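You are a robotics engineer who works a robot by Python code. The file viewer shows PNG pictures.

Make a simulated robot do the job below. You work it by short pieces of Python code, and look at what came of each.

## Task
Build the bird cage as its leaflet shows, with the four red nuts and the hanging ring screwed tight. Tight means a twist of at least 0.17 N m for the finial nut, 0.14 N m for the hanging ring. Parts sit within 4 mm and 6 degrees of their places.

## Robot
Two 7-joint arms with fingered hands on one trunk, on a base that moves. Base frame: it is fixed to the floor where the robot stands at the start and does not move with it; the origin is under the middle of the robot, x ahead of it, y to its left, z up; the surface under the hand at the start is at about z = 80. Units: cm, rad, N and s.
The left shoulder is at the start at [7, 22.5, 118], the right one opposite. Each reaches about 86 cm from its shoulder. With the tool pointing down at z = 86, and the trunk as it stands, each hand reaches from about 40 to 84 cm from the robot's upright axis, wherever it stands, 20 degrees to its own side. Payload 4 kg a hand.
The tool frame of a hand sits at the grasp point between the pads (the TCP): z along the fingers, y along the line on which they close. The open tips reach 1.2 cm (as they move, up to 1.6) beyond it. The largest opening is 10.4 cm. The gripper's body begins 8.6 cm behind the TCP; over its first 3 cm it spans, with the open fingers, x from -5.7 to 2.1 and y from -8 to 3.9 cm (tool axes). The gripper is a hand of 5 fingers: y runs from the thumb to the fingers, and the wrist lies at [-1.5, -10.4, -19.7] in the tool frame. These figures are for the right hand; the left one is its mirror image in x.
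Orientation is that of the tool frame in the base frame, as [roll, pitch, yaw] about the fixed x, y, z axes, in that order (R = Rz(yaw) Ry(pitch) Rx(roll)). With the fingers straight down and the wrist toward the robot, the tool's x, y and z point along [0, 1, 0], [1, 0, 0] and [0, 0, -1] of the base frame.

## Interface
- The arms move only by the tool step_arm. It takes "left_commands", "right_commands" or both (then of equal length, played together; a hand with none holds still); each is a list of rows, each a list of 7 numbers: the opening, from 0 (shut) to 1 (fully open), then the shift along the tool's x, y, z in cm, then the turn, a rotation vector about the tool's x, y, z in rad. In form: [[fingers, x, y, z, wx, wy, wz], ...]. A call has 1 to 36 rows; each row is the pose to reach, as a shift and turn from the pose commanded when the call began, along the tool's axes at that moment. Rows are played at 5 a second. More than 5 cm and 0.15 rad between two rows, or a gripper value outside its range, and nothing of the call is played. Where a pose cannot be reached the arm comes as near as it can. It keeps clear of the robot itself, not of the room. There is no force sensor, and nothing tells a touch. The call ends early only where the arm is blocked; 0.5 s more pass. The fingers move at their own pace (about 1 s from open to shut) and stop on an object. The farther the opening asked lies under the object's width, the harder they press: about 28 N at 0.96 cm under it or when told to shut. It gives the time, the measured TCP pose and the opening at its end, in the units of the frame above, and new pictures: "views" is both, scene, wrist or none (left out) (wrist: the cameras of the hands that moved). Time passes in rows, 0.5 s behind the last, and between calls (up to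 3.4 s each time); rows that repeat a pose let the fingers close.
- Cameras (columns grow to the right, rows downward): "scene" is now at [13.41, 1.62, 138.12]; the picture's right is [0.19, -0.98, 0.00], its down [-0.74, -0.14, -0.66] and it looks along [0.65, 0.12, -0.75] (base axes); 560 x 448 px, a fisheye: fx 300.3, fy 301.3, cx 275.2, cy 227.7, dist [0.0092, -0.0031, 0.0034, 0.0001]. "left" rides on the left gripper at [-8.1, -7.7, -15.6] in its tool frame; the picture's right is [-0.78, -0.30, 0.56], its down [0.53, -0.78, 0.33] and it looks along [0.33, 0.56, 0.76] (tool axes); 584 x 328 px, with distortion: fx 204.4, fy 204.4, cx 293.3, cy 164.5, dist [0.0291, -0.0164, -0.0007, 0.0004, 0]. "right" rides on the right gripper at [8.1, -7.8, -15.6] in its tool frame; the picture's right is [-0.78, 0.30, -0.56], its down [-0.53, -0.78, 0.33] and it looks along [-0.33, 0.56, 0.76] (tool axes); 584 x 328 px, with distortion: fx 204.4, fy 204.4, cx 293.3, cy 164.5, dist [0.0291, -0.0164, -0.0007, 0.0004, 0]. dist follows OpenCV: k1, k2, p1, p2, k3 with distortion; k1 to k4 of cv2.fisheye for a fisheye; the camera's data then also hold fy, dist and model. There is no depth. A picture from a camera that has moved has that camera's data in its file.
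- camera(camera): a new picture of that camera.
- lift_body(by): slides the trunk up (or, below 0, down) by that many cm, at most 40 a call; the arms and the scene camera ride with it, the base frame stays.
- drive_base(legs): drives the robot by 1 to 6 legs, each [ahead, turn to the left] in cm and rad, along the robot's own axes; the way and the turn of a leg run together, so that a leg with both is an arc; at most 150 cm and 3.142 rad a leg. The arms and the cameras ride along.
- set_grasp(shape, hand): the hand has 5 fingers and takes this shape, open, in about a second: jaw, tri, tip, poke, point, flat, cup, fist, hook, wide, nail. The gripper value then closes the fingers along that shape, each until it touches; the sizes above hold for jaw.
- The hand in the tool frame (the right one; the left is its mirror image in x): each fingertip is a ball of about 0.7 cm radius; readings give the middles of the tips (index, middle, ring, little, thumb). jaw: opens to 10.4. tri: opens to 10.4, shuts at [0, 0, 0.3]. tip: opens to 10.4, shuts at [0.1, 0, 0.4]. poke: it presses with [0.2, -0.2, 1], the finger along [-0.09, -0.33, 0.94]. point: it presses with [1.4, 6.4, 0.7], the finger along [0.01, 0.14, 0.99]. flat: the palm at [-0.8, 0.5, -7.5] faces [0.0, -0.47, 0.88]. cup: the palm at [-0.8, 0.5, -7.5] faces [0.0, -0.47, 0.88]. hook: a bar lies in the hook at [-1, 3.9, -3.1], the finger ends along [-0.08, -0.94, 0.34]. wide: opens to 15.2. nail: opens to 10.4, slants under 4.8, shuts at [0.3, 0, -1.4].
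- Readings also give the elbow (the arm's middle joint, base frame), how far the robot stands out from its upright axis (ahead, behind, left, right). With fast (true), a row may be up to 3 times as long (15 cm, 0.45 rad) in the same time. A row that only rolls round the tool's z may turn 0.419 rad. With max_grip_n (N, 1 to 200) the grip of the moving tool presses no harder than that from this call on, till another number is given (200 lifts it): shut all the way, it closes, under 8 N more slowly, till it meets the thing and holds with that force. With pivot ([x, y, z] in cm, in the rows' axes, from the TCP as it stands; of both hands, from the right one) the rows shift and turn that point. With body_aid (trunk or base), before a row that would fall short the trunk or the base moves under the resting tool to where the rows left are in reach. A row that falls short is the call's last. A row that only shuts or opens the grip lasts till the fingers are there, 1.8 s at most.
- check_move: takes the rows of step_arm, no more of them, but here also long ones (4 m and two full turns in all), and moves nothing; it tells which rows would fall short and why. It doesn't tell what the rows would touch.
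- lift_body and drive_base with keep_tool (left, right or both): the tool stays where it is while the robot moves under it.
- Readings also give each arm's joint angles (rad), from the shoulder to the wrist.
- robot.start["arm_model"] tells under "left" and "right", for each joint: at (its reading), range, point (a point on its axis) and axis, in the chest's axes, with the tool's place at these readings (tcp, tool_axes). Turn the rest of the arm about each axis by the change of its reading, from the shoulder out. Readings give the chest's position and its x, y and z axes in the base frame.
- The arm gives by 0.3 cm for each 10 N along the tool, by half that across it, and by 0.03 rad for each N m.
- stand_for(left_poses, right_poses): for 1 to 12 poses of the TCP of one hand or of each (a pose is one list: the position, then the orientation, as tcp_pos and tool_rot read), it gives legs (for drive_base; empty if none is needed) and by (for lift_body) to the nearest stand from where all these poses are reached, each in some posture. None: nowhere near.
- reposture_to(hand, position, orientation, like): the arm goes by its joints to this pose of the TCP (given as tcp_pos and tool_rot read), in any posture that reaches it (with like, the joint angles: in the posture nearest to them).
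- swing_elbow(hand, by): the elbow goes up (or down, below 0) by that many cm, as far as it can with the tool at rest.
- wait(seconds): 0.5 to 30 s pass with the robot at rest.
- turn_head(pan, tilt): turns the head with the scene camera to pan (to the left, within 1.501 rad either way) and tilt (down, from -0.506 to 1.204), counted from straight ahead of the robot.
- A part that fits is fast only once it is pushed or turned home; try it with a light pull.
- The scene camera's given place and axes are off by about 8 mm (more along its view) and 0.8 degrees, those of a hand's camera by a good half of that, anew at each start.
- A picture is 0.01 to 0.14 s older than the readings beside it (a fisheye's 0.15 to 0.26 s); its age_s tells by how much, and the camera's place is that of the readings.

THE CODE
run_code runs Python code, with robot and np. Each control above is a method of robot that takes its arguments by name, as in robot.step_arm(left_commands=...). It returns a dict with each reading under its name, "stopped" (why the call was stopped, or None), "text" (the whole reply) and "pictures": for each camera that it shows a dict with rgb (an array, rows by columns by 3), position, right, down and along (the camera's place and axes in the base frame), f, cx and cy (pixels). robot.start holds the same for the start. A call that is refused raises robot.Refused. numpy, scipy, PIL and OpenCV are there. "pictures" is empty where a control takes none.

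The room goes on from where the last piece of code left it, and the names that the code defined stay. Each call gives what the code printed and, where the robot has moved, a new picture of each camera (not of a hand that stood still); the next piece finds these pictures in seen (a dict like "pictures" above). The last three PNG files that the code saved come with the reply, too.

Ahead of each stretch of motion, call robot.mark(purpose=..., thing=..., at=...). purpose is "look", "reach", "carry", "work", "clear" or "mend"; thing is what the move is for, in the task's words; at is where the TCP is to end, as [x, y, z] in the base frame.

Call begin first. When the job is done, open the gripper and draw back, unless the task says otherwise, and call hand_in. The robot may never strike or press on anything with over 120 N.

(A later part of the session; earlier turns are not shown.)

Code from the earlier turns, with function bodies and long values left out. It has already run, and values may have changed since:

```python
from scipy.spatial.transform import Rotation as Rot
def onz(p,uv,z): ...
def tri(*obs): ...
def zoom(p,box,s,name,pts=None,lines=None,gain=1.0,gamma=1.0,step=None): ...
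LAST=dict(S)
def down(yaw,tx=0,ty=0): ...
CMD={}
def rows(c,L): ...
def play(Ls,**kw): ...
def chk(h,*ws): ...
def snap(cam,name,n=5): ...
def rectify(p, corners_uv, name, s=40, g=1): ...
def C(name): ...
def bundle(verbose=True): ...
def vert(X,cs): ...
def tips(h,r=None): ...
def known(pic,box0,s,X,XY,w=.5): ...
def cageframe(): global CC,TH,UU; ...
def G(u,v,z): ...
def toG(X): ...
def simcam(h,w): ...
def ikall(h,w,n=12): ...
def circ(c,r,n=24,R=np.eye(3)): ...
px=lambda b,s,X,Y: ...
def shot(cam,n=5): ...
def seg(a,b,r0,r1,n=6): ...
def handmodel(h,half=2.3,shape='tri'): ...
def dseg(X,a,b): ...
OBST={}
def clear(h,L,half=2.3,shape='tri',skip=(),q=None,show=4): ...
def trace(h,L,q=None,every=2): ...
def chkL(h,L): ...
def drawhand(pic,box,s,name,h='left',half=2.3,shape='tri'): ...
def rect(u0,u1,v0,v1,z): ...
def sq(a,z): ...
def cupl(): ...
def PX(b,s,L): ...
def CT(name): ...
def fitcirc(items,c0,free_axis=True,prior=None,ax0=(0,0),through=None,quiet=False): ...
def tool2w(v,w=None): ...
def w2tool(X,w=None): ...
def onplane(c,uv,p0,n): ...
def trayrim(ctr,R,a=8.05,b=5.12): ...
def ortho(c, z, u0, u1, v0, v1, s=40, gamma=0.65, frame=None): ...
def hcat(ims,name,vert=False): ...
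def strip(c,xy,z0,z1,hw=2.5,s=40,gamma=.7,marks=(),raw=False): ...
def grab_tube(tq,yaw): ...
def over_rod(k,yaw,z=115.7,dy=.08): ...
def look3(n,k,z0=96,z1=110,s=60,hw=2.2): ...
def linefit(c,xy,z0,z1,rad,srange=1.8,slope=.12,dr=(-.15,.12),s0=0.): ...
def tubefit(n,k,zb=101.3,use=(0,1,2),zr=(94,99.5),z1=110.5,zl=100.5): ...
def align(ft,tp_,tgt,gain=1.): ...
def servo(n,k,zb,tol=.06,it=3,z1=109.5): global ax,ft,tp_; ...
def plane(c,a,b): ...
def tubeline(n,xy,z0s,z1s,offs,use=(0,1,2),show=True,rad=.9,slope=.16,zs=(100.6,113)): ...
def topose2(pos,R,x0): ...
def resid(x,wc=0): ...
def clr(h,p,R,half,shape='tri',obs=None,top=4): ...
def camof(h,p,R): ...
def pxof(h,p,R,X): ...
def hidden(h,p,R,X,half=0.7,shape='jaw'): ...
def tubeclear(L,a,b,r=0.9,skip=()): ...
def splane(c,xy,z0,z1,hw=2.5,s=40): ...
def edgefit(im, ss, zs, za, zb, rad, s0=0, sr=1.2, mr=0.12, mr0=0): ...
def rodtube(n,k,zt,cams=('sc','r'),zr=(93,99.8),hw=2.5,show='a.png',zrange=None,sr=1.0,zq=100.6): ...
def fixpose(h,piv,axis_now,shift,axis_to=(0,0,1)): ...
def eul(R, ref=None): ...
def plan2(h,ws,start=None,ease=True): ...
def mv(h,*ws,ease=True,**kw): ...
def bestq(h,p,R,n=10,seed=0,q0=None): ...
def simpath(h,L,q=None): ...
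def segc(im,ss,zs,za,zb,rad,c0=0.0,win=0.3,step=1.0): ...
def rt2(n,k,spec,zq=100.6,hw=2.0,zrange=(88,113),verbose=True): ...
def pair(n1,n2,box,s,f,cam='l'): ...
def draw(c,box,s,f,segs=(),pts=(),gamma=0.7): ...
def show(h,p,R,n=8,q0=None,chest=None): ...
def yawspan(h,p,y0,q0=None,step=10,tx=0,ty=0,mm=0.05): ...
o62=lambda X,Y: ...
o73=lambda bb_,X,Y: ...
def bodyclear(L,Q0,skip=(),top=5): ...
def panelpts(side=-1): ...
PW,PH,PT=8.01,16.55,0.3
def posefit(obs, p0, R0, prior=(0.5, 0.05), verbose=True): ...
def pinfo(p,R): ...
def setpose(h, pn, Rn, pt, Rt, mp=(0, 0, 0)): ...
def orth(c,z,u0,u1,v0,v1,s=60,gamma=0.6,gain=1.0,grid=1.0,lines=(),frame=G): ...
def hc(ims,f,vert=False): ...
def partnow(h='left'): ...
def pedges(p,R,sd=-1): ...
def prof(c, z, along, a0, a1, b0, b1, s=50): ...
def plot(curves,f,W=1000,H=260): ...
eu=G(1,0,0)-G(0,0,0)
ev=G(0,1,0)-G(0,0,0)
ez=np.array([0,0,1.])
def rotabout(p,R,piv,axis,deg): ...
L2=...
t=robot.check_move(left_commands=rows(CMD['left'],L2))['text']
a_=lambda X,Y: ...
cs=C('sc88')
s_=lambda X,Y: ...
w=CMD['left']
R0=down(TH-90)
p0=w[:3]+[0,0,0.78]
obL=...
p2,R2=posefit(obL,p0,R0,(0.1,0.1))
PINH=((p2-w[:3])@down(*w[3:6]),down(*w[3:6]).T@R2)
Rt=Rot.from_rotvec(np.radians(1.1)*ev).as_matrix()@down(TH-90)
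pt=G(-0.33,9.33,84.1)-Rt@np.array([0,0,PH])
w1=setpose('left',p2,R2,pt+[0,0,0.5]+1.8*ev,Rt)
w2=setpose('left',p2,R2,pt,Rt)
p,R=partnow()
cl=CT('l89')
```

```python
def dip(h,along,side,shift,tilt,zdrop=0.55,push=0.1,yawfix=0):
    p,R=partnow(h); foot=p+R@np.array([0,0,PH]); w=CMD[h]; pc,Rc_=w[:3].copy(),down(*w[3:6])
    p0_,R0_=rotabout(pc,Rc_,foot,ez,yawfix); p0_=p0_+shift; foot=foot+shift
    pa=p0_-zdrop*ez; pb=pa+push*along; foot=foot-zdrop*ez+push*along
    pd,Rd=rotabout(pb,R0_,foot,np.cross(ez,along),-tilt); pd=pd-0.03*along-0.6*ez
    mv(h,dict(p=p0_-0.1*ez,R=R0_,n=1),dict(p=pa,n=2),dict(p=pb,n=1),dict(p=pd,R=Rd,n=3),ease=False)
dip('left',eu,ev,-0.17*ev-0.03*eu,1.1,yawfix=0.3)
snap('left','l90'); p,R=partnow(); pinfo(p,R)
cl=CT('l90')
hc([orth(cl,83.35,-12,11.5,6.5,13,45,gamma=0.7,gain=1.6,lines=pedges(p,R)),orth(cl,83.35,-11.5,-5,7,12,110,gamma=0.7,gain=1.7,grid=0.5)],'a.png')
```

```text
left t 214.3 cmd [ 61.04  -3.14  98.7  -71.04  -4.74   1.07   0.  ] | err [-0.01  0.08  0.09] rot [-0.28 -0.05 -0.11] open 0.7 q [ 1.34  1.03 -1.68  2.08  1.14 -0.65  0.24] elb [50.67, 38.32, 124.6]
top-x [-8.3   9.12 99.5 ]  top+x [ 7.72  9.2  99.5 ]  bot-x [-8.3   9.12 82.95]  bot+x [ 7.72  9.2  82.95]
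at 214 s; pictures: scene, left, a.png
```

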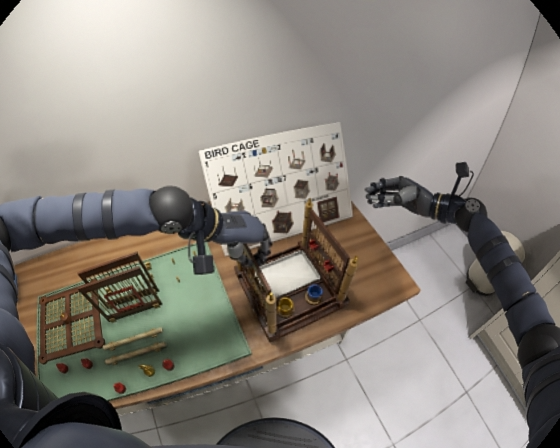

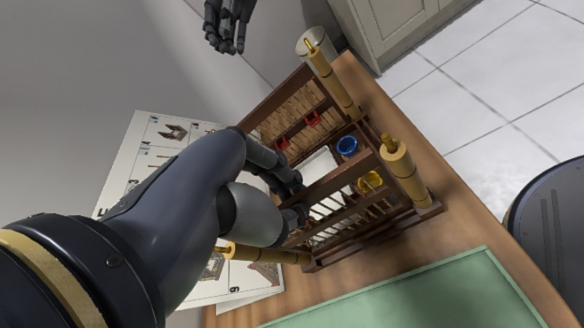

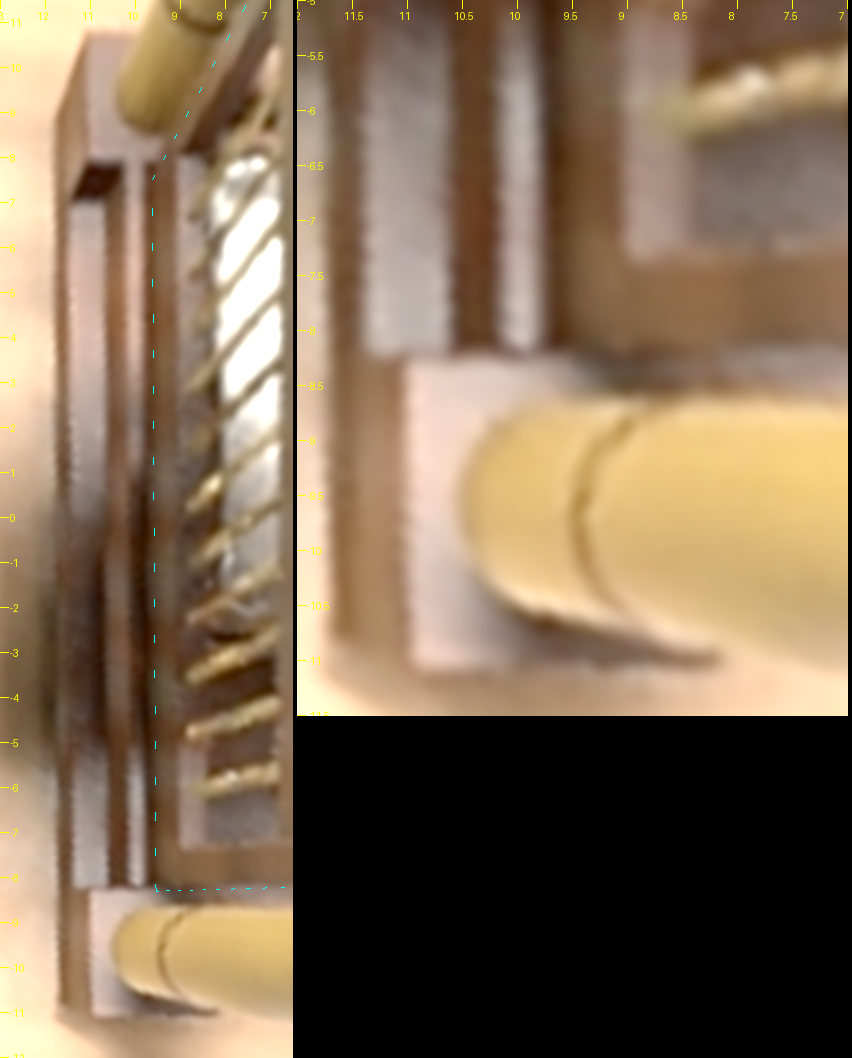

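```python
mv('left',dict(d=0.05*ev+[0,0,-1.2],v=0.5),dict(z=97.12,v=0.2),ease=False)
```

```text
left t 215.5 cmd [ 61.02  -3.09  97.12 -71.04  -4.74   1.07   0.  ] | err [0.05 0.19 0.35] rot [-0.42 -0.16 -0.11] open 0.78 q [ 1.31  1.02 -1.68  2.06  1.1  -0.62  0.24] elb [50.72, 38.12, 123.71]
at 216 s; pictures: scene, left
```

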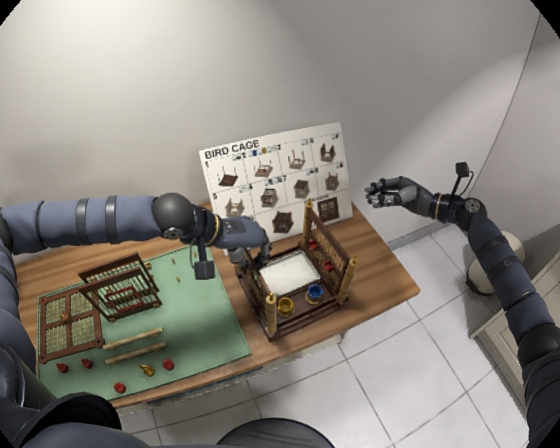

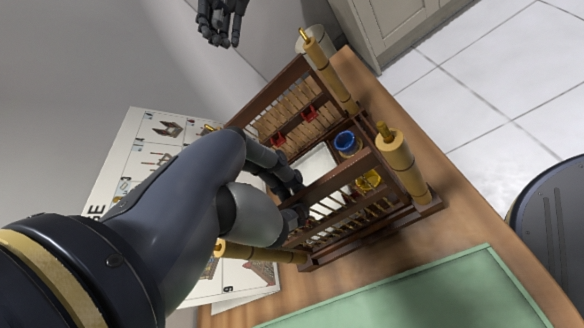

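```python
robot.mark(purpose='clear',thing='side panel',at=[61,-3.1,104])
mv('left',dict(z=97.32,n=1),dict(o=0.2,n=3),dict(z=104,v=2),ease=False)
snap('left','l91'); snap('scene','sc91')
zoom(CT('l91'),(240,30,460,280),4.2,'a.png',gamma=0.6)
zoom(C('sc91'),(30,300,210,410),6,'b.png',gamma=0.8)
for i,z in enumerate((97.8,94,90)): OBST['pL_%d'%i]=(G(-8,9.2,z),G(8,9.2,z),0.4)
```

```text
left t 218.3 cmd [ 61.02  -3.09 104.   -71.04  -4.74   1.07   0.2 ] | err [-0.05  0.11  0.11] rot [-0.22 -0.03 -0.17] open 2.08 q [ 1.44  1.06 -1.63  2.13  1.27 -0.74  0.21] elb [50.77, 38.7, 126.71]
at 218 s; pictures: scene, left, a.png, b.png
```

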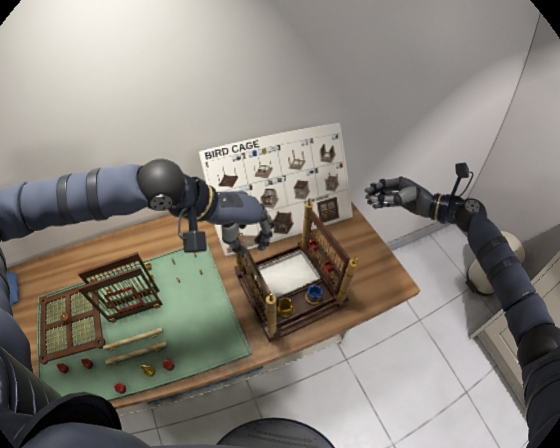

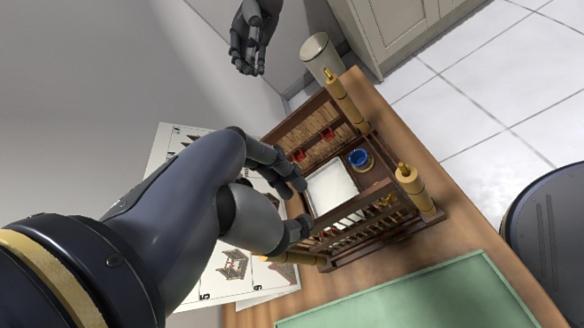

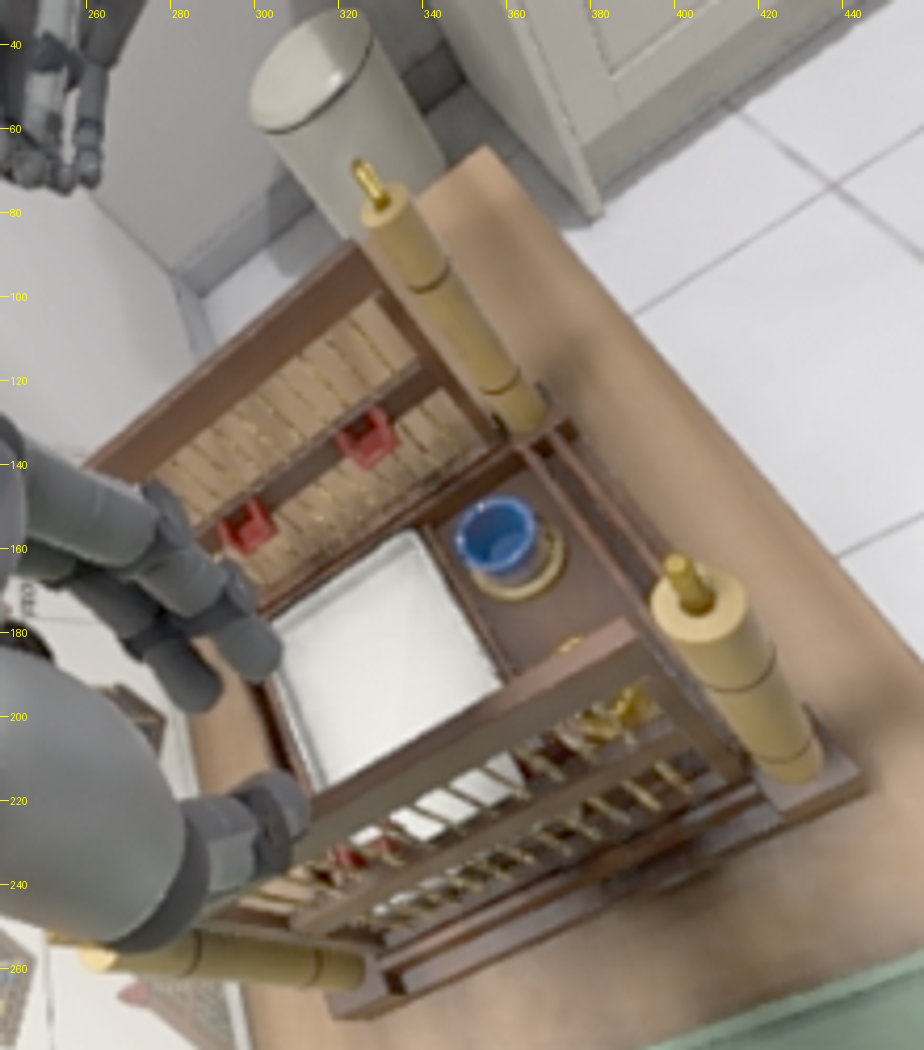

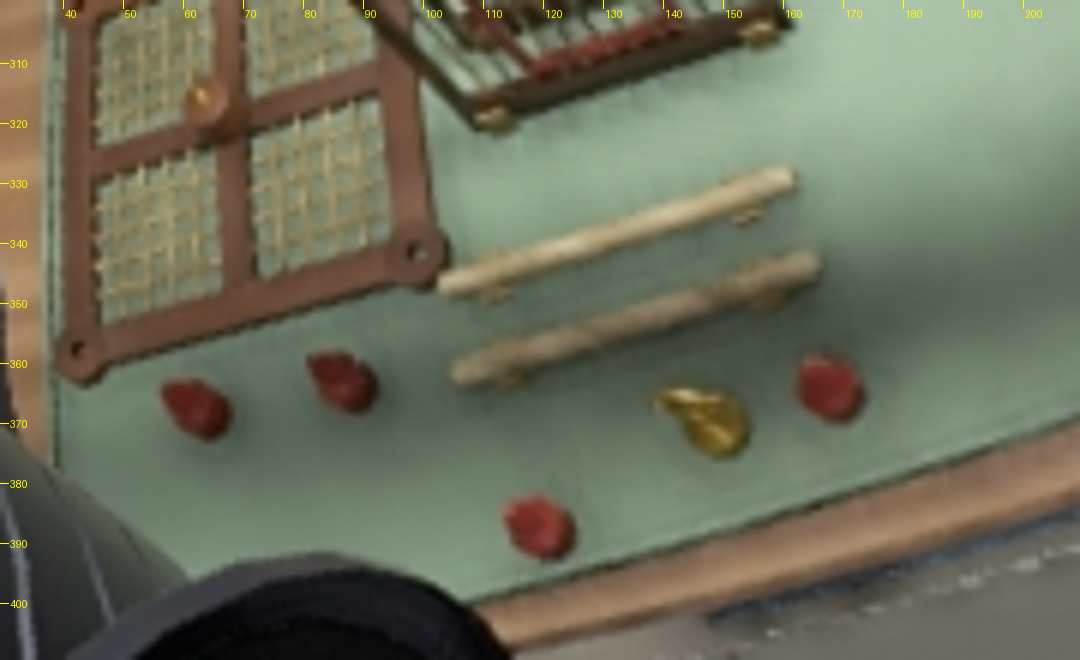

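```python
cl=CT('l91'); a_=lambda X,Y:px((240,30),4.2,X,Y)
print('L top',toG(onz(cl,a_(627,618),98.2)),toG(onz(cl,a_(641,638),98.2)),toG(onz(cl,a_(310,797),98.2)),'tip',toG(onz(cl,a_(679,568),100.6)))
cs=C('sc91'); s_=lambda X,Y:px((30,300),6,X,Y)
for k,(X,Y) in dict(p1L=(441,283),p1R=(794,177),p2L=(452,375),p2R=(818,264)).items(): print(k,toG(onz(cs,s_(X,Y),81.7)))
o86=lambda X,Y:(CT('l86'),px((290,85),9,X,Y))
print(toG(tri(o86(688,278),(cs,s_(441,283)))[0]),toG(tri(o86(598,160),(cs,s_(452,375)))[0]))
zoom(CT('l87'),(275,95,320,145),16,'a.png',gamma=0.8)
print('ring base',toG(onz(cs,s_(720,428),81.5)))
L=plan2('left',[dict(p=G(0,22,104),yaw=-35,tx=-2.5,ty=0,v=3.5,w=8),dict(p=G(1,37,96),yaw=8,v=3.5,w=8),dict(p=G(2.07,42.6,86),yaw=TH-1,o=0.22,v=3)])
clear('left',L,1.2,'tri'); trace('left',L); print(robot.check_move(left_commands=rows(CMD['left'],L))['text'])
```

```text
L top [-8.16  8.87 98.2 ] [-8.16  9.47 98.2 ] [ 1.3   8.81 98.2 ] tip [ -9.6    9.57 100.6 ]
p1L [ 2.57 50.8  81.7 ]
p1R [ 1.9  34.07 81.7 ]
p2L [-1.68 51.03 81.7 ]
p2R [-2.19 34.12 81.7 ]
[ 2.59 50.83 81.66] [-1.54 51.05 81.44]
ring base [-7.42 40.   81.5 ]
ik err 3.74 margin 0.01 q [ 0.64  1.56 -1.74  2.29 -0.11 -1.12  2.17] elbow [ 36.16  48.75 126.87] [('w1', 3.6, 12, (5.0, 3.0, -4.0)), ('pL', 5.0, 0, (-1.0, 1.0, 0.0)), ('ring', 5.3, 13, (0.0, -3.0, -3.0)), ('w2', 7.8, 12, (5.0, 3.0, -4.0))]
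0 [ 60.17  -0.47 104.   -63.22] [ 1.41  1.13 -1.61  2.22  1.12 -0.79  0.42] 0.0 [ 48.7   40.73 126.41]
2 [ 58.48   4.79 104.   -47.58] [ 1.33  1.3  -1.55  2.39  0.91 -0.91  0.75] 0.0 [ 44.53  44.33 126.5 ]
4 [ 56.84  10.05 103.22 -31.91] [ 1.24  1.45 -1.53  2.5   0.73 -1.01  1.03] 0.3 [ 40.24  47.01 127.17]
6 [ 55.34  15.33 100.51 -16.23] [ 1.1   1.58 -1.57  2.5   0.48 -1.06  1.33] 3.2 [ 36.45  48.71 128.24]
8 [53.86 20.61 97.59 -0.53] [ 0.96  1.66 -1.63  2.5   0.25 -1.12  1.64] 3.6 [ 34.14  49.46 129.5 ]
10 [52.85 24.8  93.67 10.45] [ 0.84  1.66 -1.7   2.5   0.08 -1.15  1.89] 0.2 [ 34.14  49.46 129.51]
12 [52.41 27.68 88.56 15.81] [ 0.71  1.6  -1.74  2.37 -0.06 -1.13  2.08] 0.0 [ 35.5   49.03 127.95]
13 [52.19 29.12 86.   18.49] [ 0.64  1.56 -1.74  2.29 -0.11 -1.12  2.17] 0.0 [ 36.16  48.75 126.87]
left hand would fall short: row 6, 7, 8, 9, 10, 11, 12 (row 6: joint 4 at its end (1 is at the shoulder); short by 2.5 cm and 0.122 rad; another posture of the arm reaches the last pose; with body_aid the robot looks for a place from which the rows are in reach)
left fingertips at the last pose, as now bent (base frame): [[54.1, 28.9, 85.8], [53.6, 30.6, 85.8], [50.5, 31.3, 91.6], [50.0, 32.3, 92.3], [50.5, 28.6, 85.7]]
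at 218 s; pictures: scene, a.png
```

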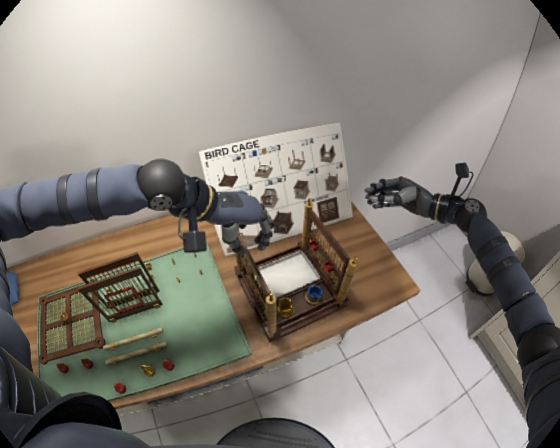

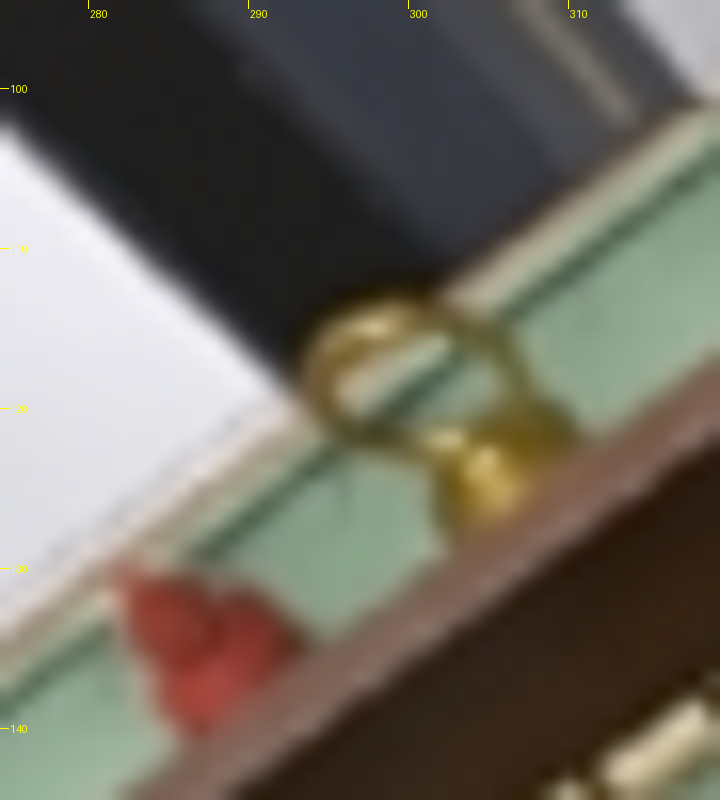

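```python
L=plan2('left',[dict(p=G(2,19,102.5),yaw=-48,tx=-2.5,ty=0,v=3.5,w=8),dict(p=G(2.5,27,94),yaw=-18,v=3.5,w=8),dict(p=G(2.3,37,88.5),yaw=10,v=3.5,w=8),dict(p=G(2.24,42.45,85.5),yaw=TH-2,tx=0,o=0.22,v=2.5)])
clear('left',L,1.2,'tri'); t=robot.check_move(left_commands=rows(CMD['left'],L))['text']; print(t)
if t.startswith('every row'):
    robot.mark(purpose='reach',thing='perch',at=list(map(float,G(2.24,42.45,81.9))))
    play({'left':L+[L[-1]]}); snap('left','l92')
    zoom(CT('l92'),(230,130,450,320),5,'a.png',gamma=0.8)
```

```text
ik err 0.0 margin 0.12 q [ 0.55  1.56 -1.61  2.27 -0.05 -1.06  2.12] elbow [ 36.13  48.76 126.95] [('w1', 1.3, 7, (5.0, 3.0, -4.0)), ('pL', 4.6, 0, (-1.0, 1.0, 0.0)), ('ring', 5.4, 12, (0.0, -3.0, -3.0)), ('w2', 5.8, 7, (5.0, 3.0, -4.0))]
every row is in reach
left fingertips at the last pose, as now bent (base frame): [[54.3, 28.8, 85.2], [53.9, 30.5, 85.2], [51.0, 31.3, 91.1], [50.6, 32.3, 91.8], [50.7, 28.6, 85.3]]
left t 221.7 cmd [52.4  29.04 85.5  17.49  0.    0.    0.22] | err [0.05 0.08 0.13] rot [ 0.1   0.25 -0.12] open 2.29 q [ 0.76  1.56 -1.82  2.27 -0.05 -1.06  2.12] elb [36.28, 48.42, 127.07]
at 222 s; pictures: scene, left, a.png
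```

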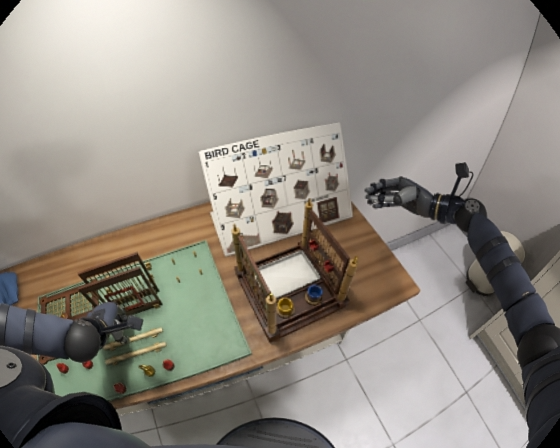

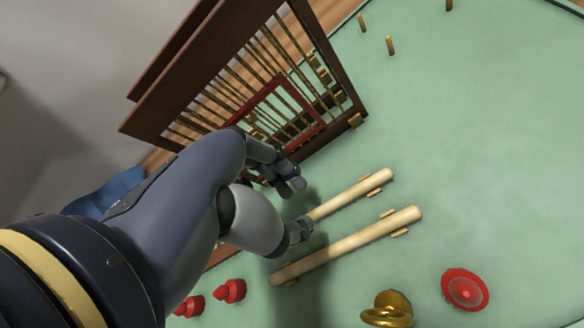

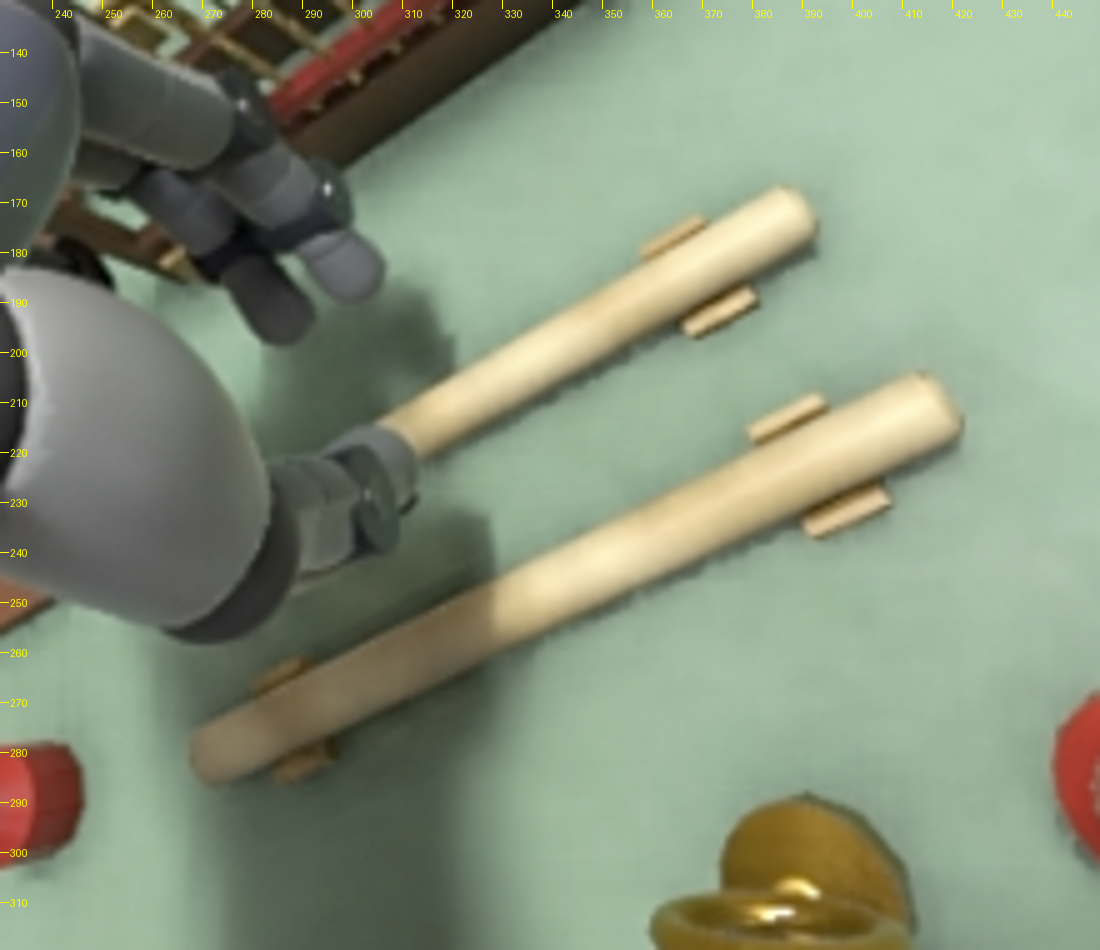

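```python
cl=CT('l92')
hc([orth(cl,81.4,-4,4.5,32,53,48,gamma=0.9)],'a.png')
plot([('p1 right',prof(cl,81.4,'v',34.5,35.2,-3.2,3.6)),('p1 mid',prof(cl,81.4,'v',39,41,-3.2,3.6)),('p2 left',prof(cl,81.4,'v',45,47,-3.2,3.6)),('p1 end',prof(cl,81.4,'u',1.8,2.0,33,35.5)),('p2 end R',prof(cl,81.4,'u',-2.3,-2.1,33,35.5))],'b.png',H=190)
a_=lambda X,Y:px((230,130),5,X,Y)
print(toG(tri((cl,a_(207,757)),o86(598,160))[0]))
```

```text
[-1.75 50.95 81.11]
at 222 s; pictures: a.png, b.png
```

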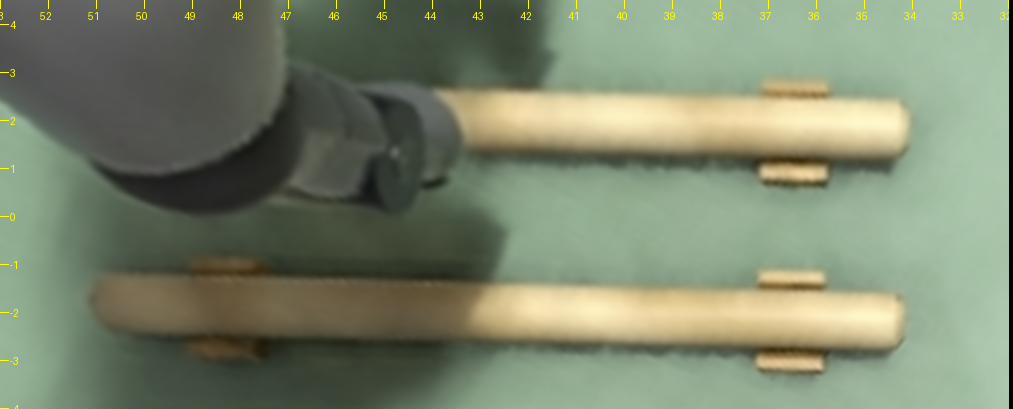

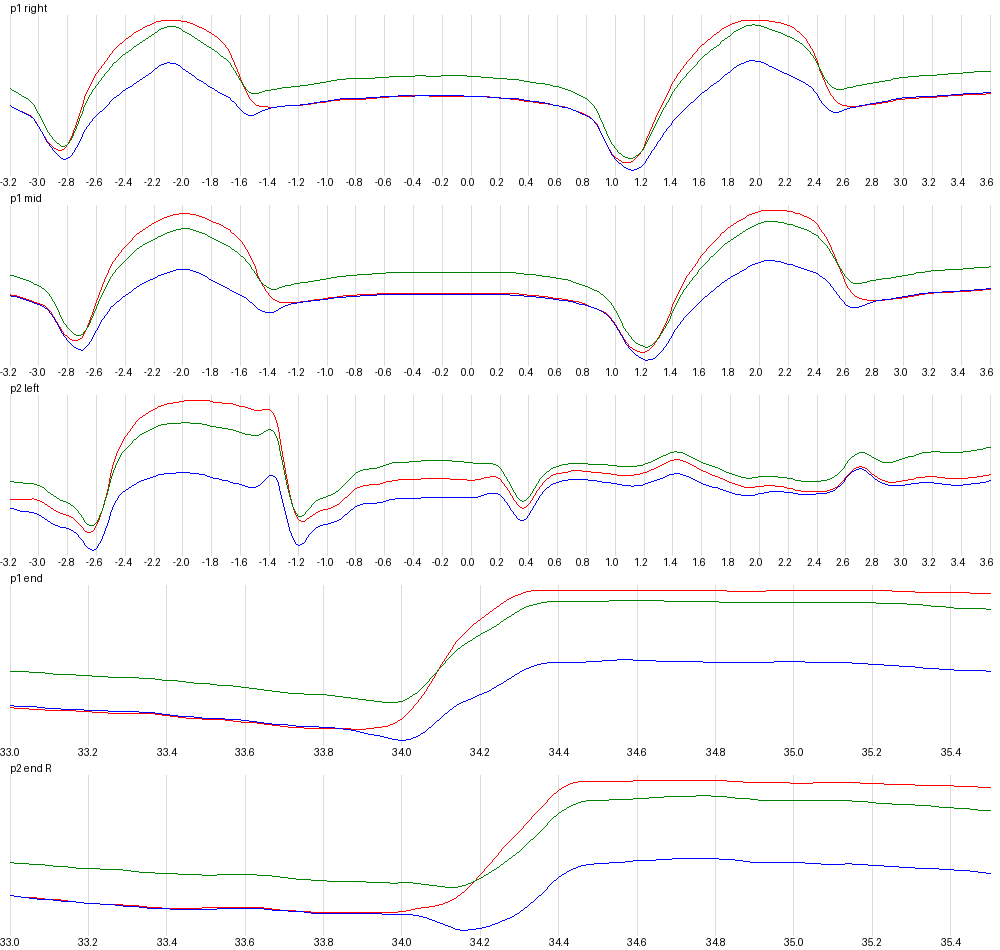

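```python
pg=G(2.02,42.4,81.72)
mv('left',dict(p=pg+[0,0,1.5],yaw=TH-1.3,tx=-3,o=0.2,v=1.3),dict(p=pg,v=0.75),ease=False)
snap('left','l93')
mv('left',dict(o=0.03),dict(n=2),max_grip_n=6,ease=False); print(LAST['left_fingertips'])
snap('left','l94')
robot.mark(purpose='carry',thing='perch',at=list(map(float,G(3.5,0,90.8))))
mv('left',dict(d=[0,0,3],v=0.8)); print(LAST['left_fingertips'])
snap('left','l95')
ims=[draw(CT('l%d'%n),(250,150,410,250),5,'t.png') for n in (93,94,95)]; hc(ims[:2],'a.png',True); ims[2].save('b.png')
```

```text
left t 222.9 cmd [52.21 28.92 81.72 18.19 -3.    0.    0.2 ] | err [-0.05  0.09  0.31] rot [ 0.   -0.01  0.21] open 1.95 q [ 0.71  1.44 -1.89  2.16 -0.19 -1.13  2.28] elb [38.39, 47.47, 124.25]
left t 224.5 cmd [52.21 28.92 81.72 18.19 -3.    0.    0.03] | err [-0.1   0.13  0.34] rot [0.08 0.13 0.15] open 1.15 q [ 0.71  1.44 -1.89  2.16 -0.19 -1.13  2.28] elb [38.15, 47.51, 124.42]
[[-0.9, 1.11, 0.26], [0.84, 1.14, 0.28], [2.53, -0.74, -6.31], [3.53, -0.71, -6.76], [-0.04, -1.18, 0.17]]
left t 225.8 cmd [52.21 28.92 84.72 18.19 -3.    0.    0.03] | err [0.04 0.05 0.16] rot [0.15 0.1  0.1 ] open 1.15 q [ 0.73  1.51 -1.86  2.25 -0.15 -1.13  2.22] elb [37.06, 48.26, 125.89]
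[[-0.9, 1.11, 0.26], [0.84, 1.14, 0.28], [2.53, -0.51, -6.61], [3.82, -0.64, -7.1], [-0.04, -1.18, 0.17]]
at 226 s; pictures: scene, left, t.png, a.png, b.png
```

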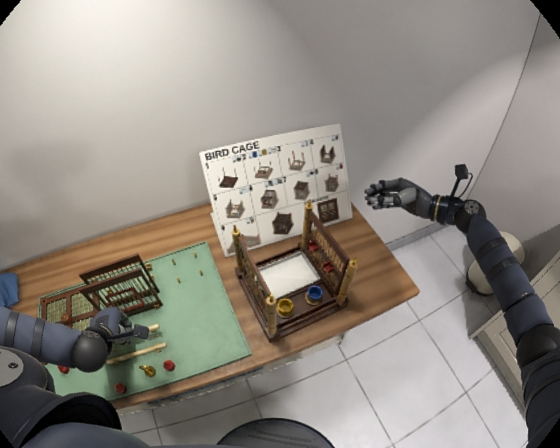

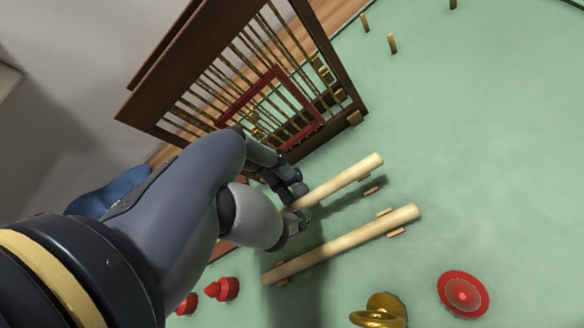

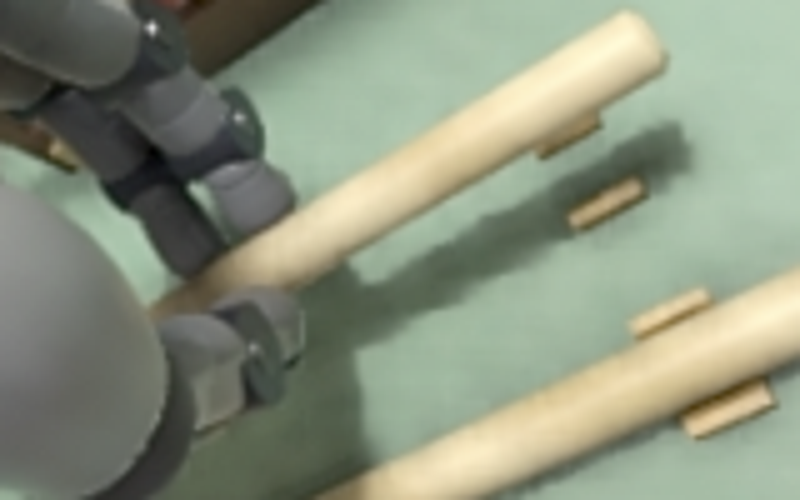

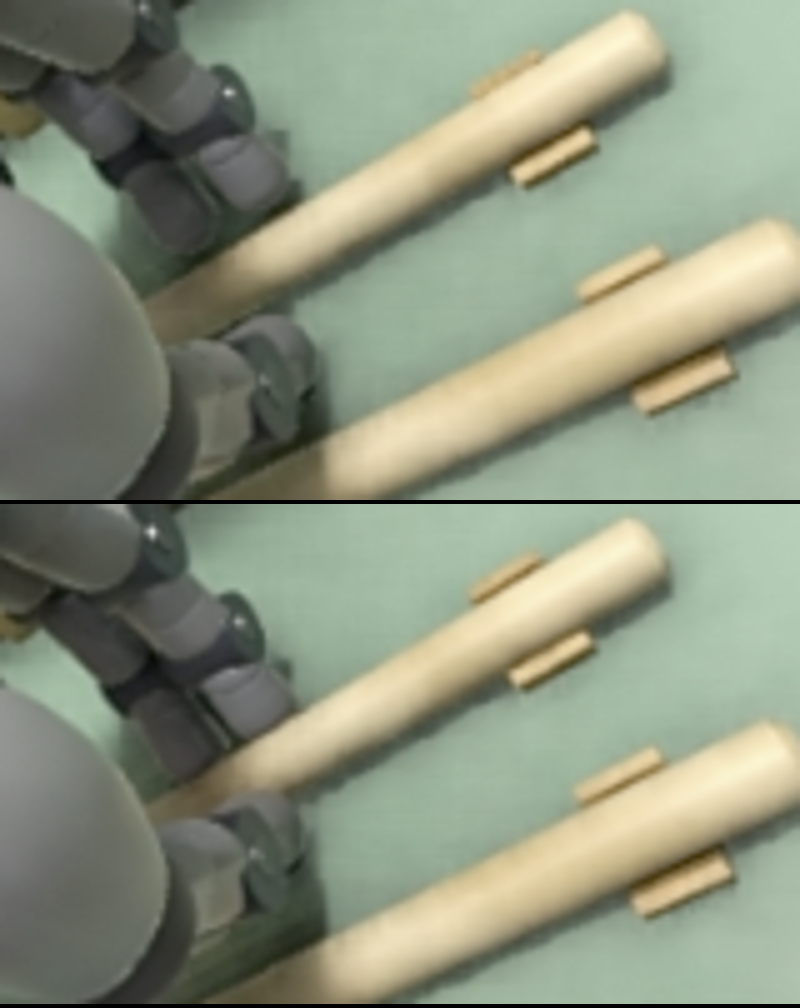

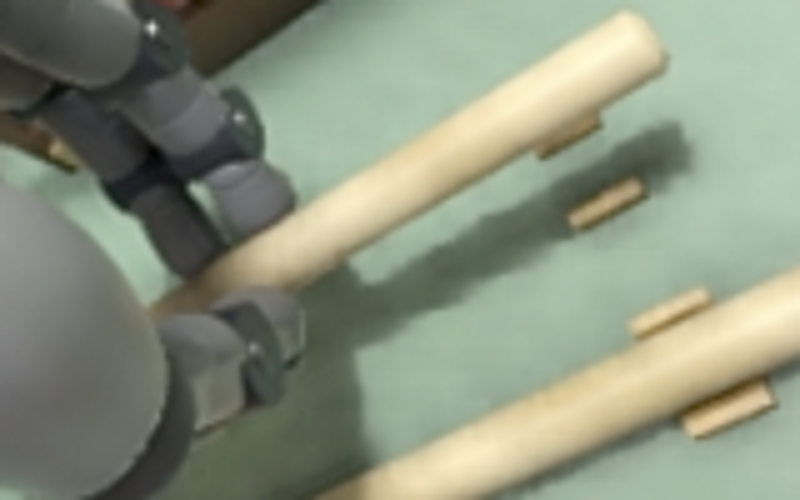

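```python
L=plan2('left',[dict(p=G(2.3,37,89.5),v=3),dict(p=G(3,28.5,95.5),v=3.3),dict(p=G(3.8,20,101.6),yaw=TH,v=3.3),dict(p=G(3.5,4,102.3),v=3.5),dict(p=G(3.45,-0.05,100.5),v=2),dict(z=93.3,v=1.8)])
Qp=np.array([[x,0,0.6] for x in np.linspace(-8.3,8.3,30)])
bodyclear(L,Qp); clear('left',L,0.6,'tri'); t=robot.check_move(left_commands=rows(CMD['left'],L))['text']; print(t)
if t.startswith('every row'):
    play({'left':L+[L[-1]]}); snap('left','l96'); snap('scene','sc96'); print(LAST['left_fingertips'])
    zoom(CT('l96'),(230,120,450,300),5,'a.png',gamma=0.7)
    zoom(C('sc96'),(225,210,355,340),8,'b.png',gamma=0.7)
```

```text
[('pR', (0.5, 16)), ('pL', (0.6, 16)), ('onFR', (5.2, 16)), ('onFL', (5.2, 16)), ('rodFL', (5.5, 9))]
ik err 0.0 margin 0.09 q [ 1.24  0.34 -1.68  1.62  0.61 -1.67  2.  ] elbow [ 56.42  17.33 119.04] [('pL', 2.7, 11, (0.0, -1.0, 0.0)), ('w1', 2.9, 3, (5.0, 3.0, -4.0)), ('onFL', 4.1, 19, (5.0, 3.0, -4.0)), ('rodFL', 4.4, 11, (-1.0, 1.0, -1.0))]
every row is in reach
left fingertips at the last pose, as now bent (base frame): [[69.0, -11.0, 93.2], [68.5, -9.4, 93.2], [66.1, -8.5, 100.0], [65.5, -7.4, 100.5], [66.6, -11.0, 93.2]]
left t 230.3 cmd [ 67.72 -10.62  93.3   19.49  -3.     0.     0.03] | err [0.18 0.07 0.04] rot [ 0.15  0.1  -0.35] open 1.12 q [ 1.18  0.35 -1.59  1.63  0.55 -1.71  1.94] elb [56.19, 17.89, 117.38]
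[[-0.9, 1.11, 0.26], [0.9, 0.97, 0.26], [2.6, -0.33, -6.46], [3.82, -0.64, -7.1], [0.03, -1.13, 0.23]]
at 230 s; pictures: scene, left, a.png, b.png
```

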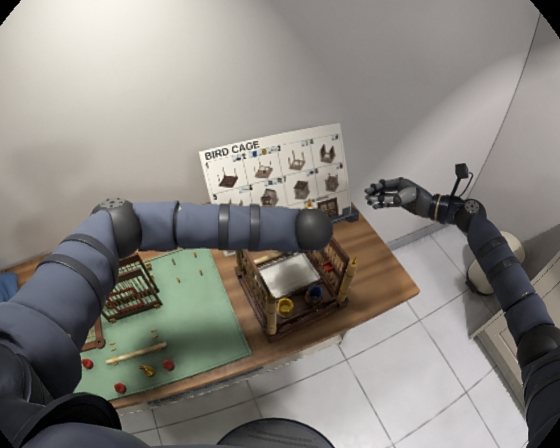

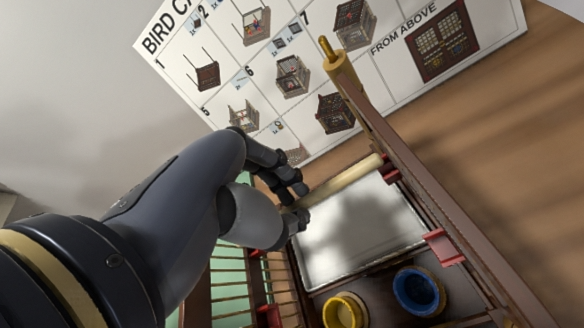

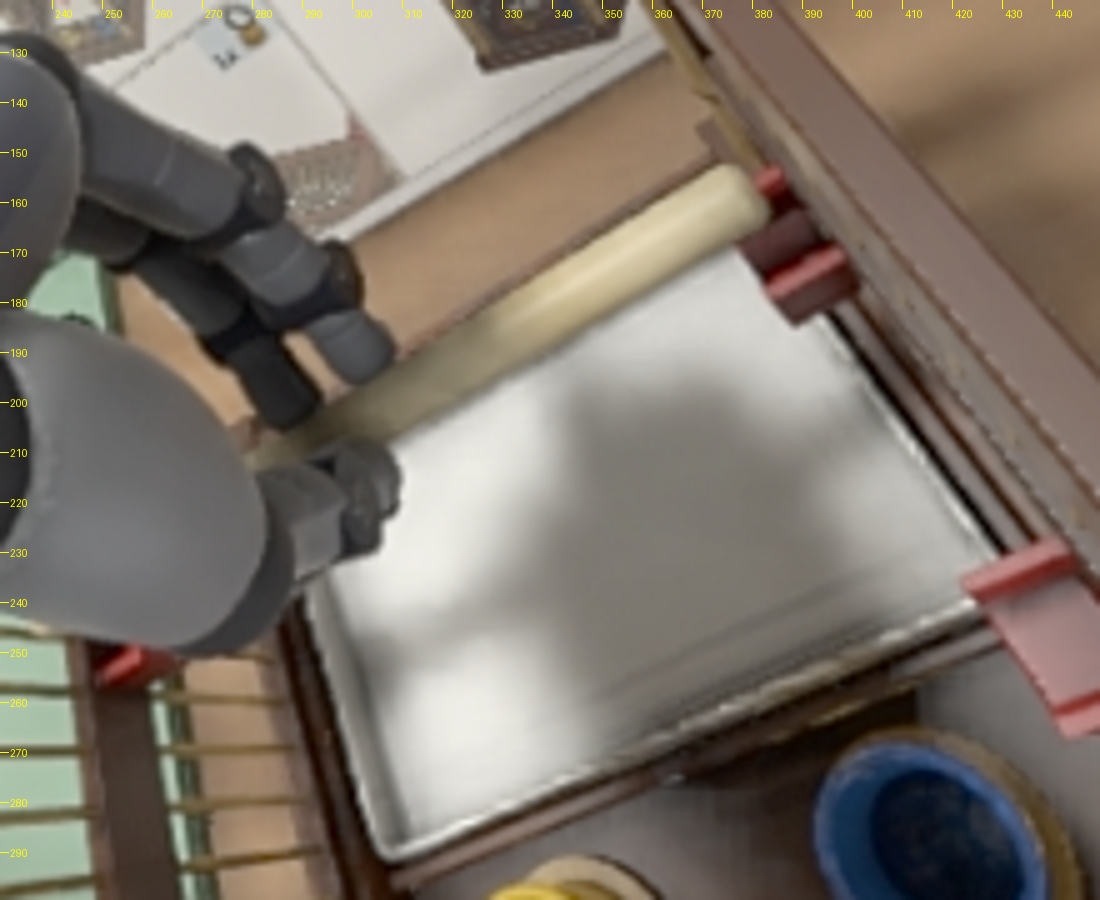

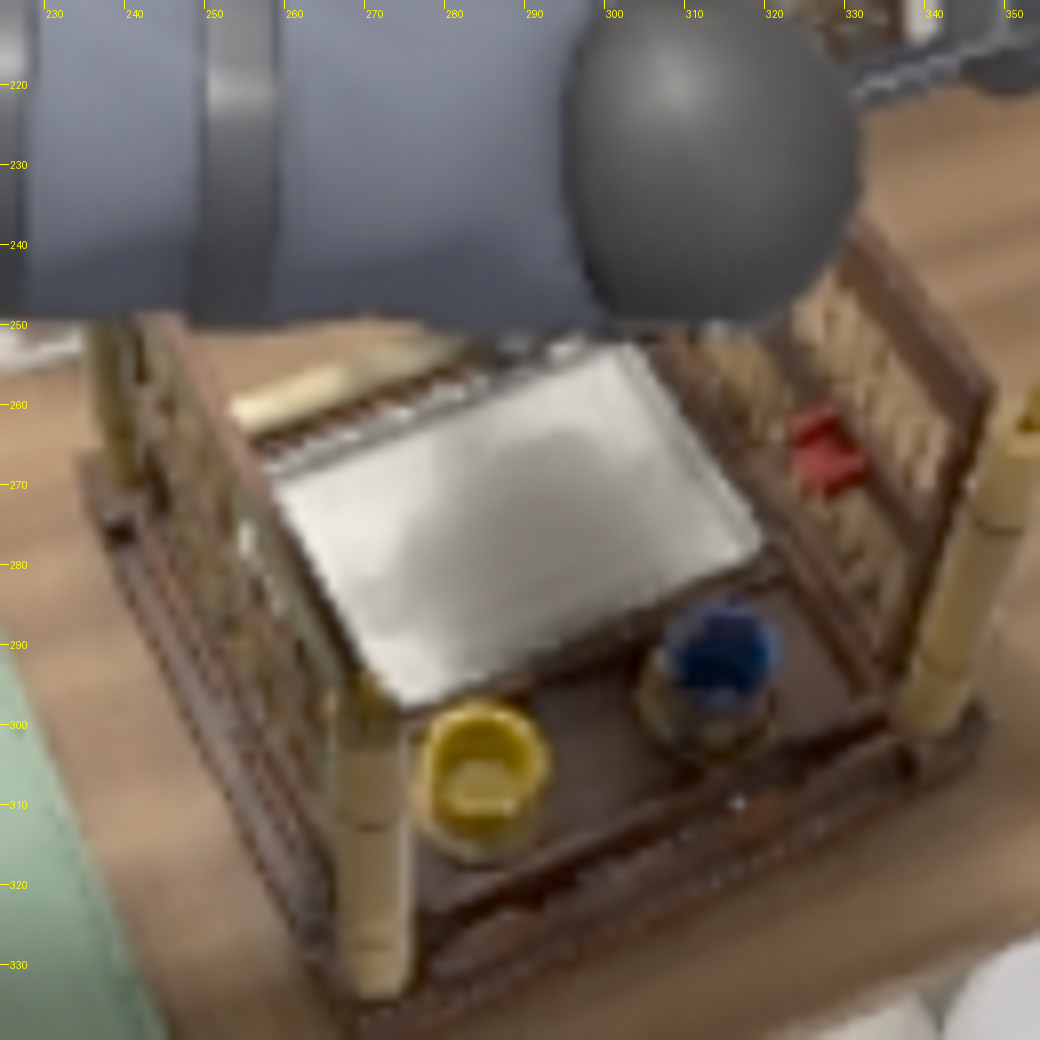

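```python
cl=CT('l96')
hc([orth(cl,91.1,-5.5,6,-10,10,50,gamma=0.7),orth(cl,92.7,1.5,5.5,-10,10,50,gamma=0.7)],'a.png',True)
plot([('right brackets z91.1',prof(cl,91.1,'v',-8.75,-8.5,-5.2,5.4)),('left brackets',prof(cl,91.1,'v',7.8,8.5,-5.2,5.4)),('perch right z92.7',prof(cl,92.7,'v',-7,-6,2.2,4.8)),('perch mid',prof(cl,92.7,'v',-3,-2,2.2,4.8))],'b.png',W=1300,H=200)
```

```text
at 230 s; pictures: a.png, b.png
```

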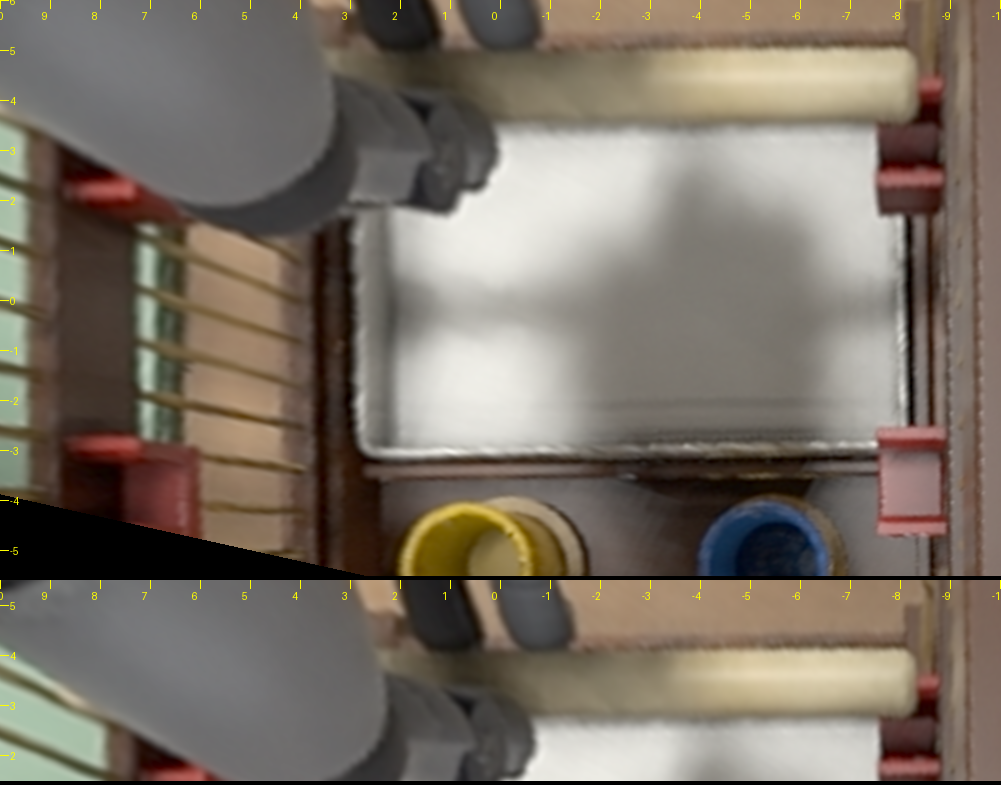

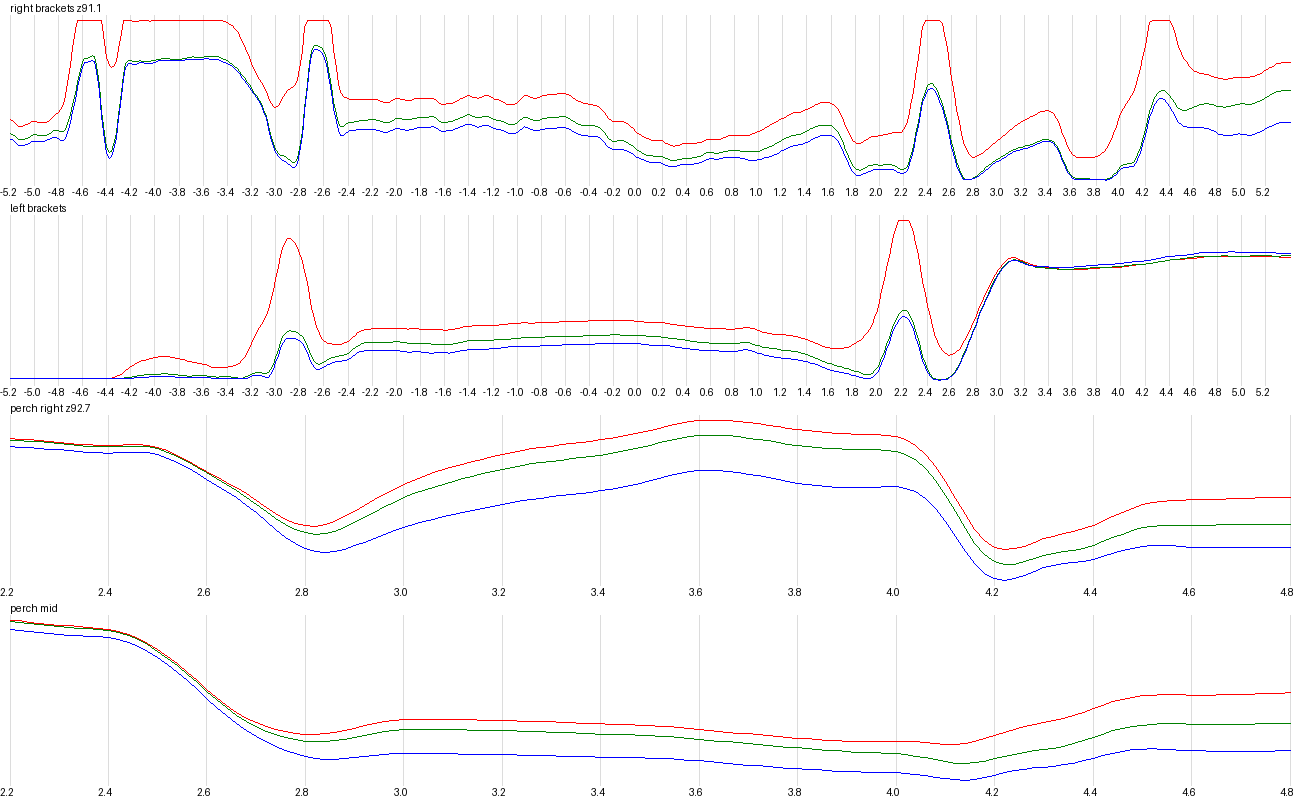

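```python
mv('left',dict(d=-0.08*eu-0.5*ez,yaw=TH+0.3,v=0.5),dict(z=90.85,v=0.5),ease=False)
snap('left','l97'); snap('scene','sc97'); print(LAST['left_fingertips'])
pair(96,97,(230,130,440,270),4,'a.png')
```

```text
left t 231.7 cmd [ 67.65 -10.65  90.85  19.79  -3.     0.     0.03] | err [-0.1 -0.   0.2] rot [ 0.02  0.11 -0.19] open 1.11 q [ 1.16  0.33 -1.62  1.59  0.53 -1.68  1.97] elb [55.68, 17.76, 116.51]
[[-0.91, 0.91, 0.26], [0.9, 0.97, 0.26], [2.6, -0.33, -6.46], [3.82, -0.64, -7.1], [0.08, -1.07, 0.22]]
at 232 s; pictures: scene, left, a.png
```

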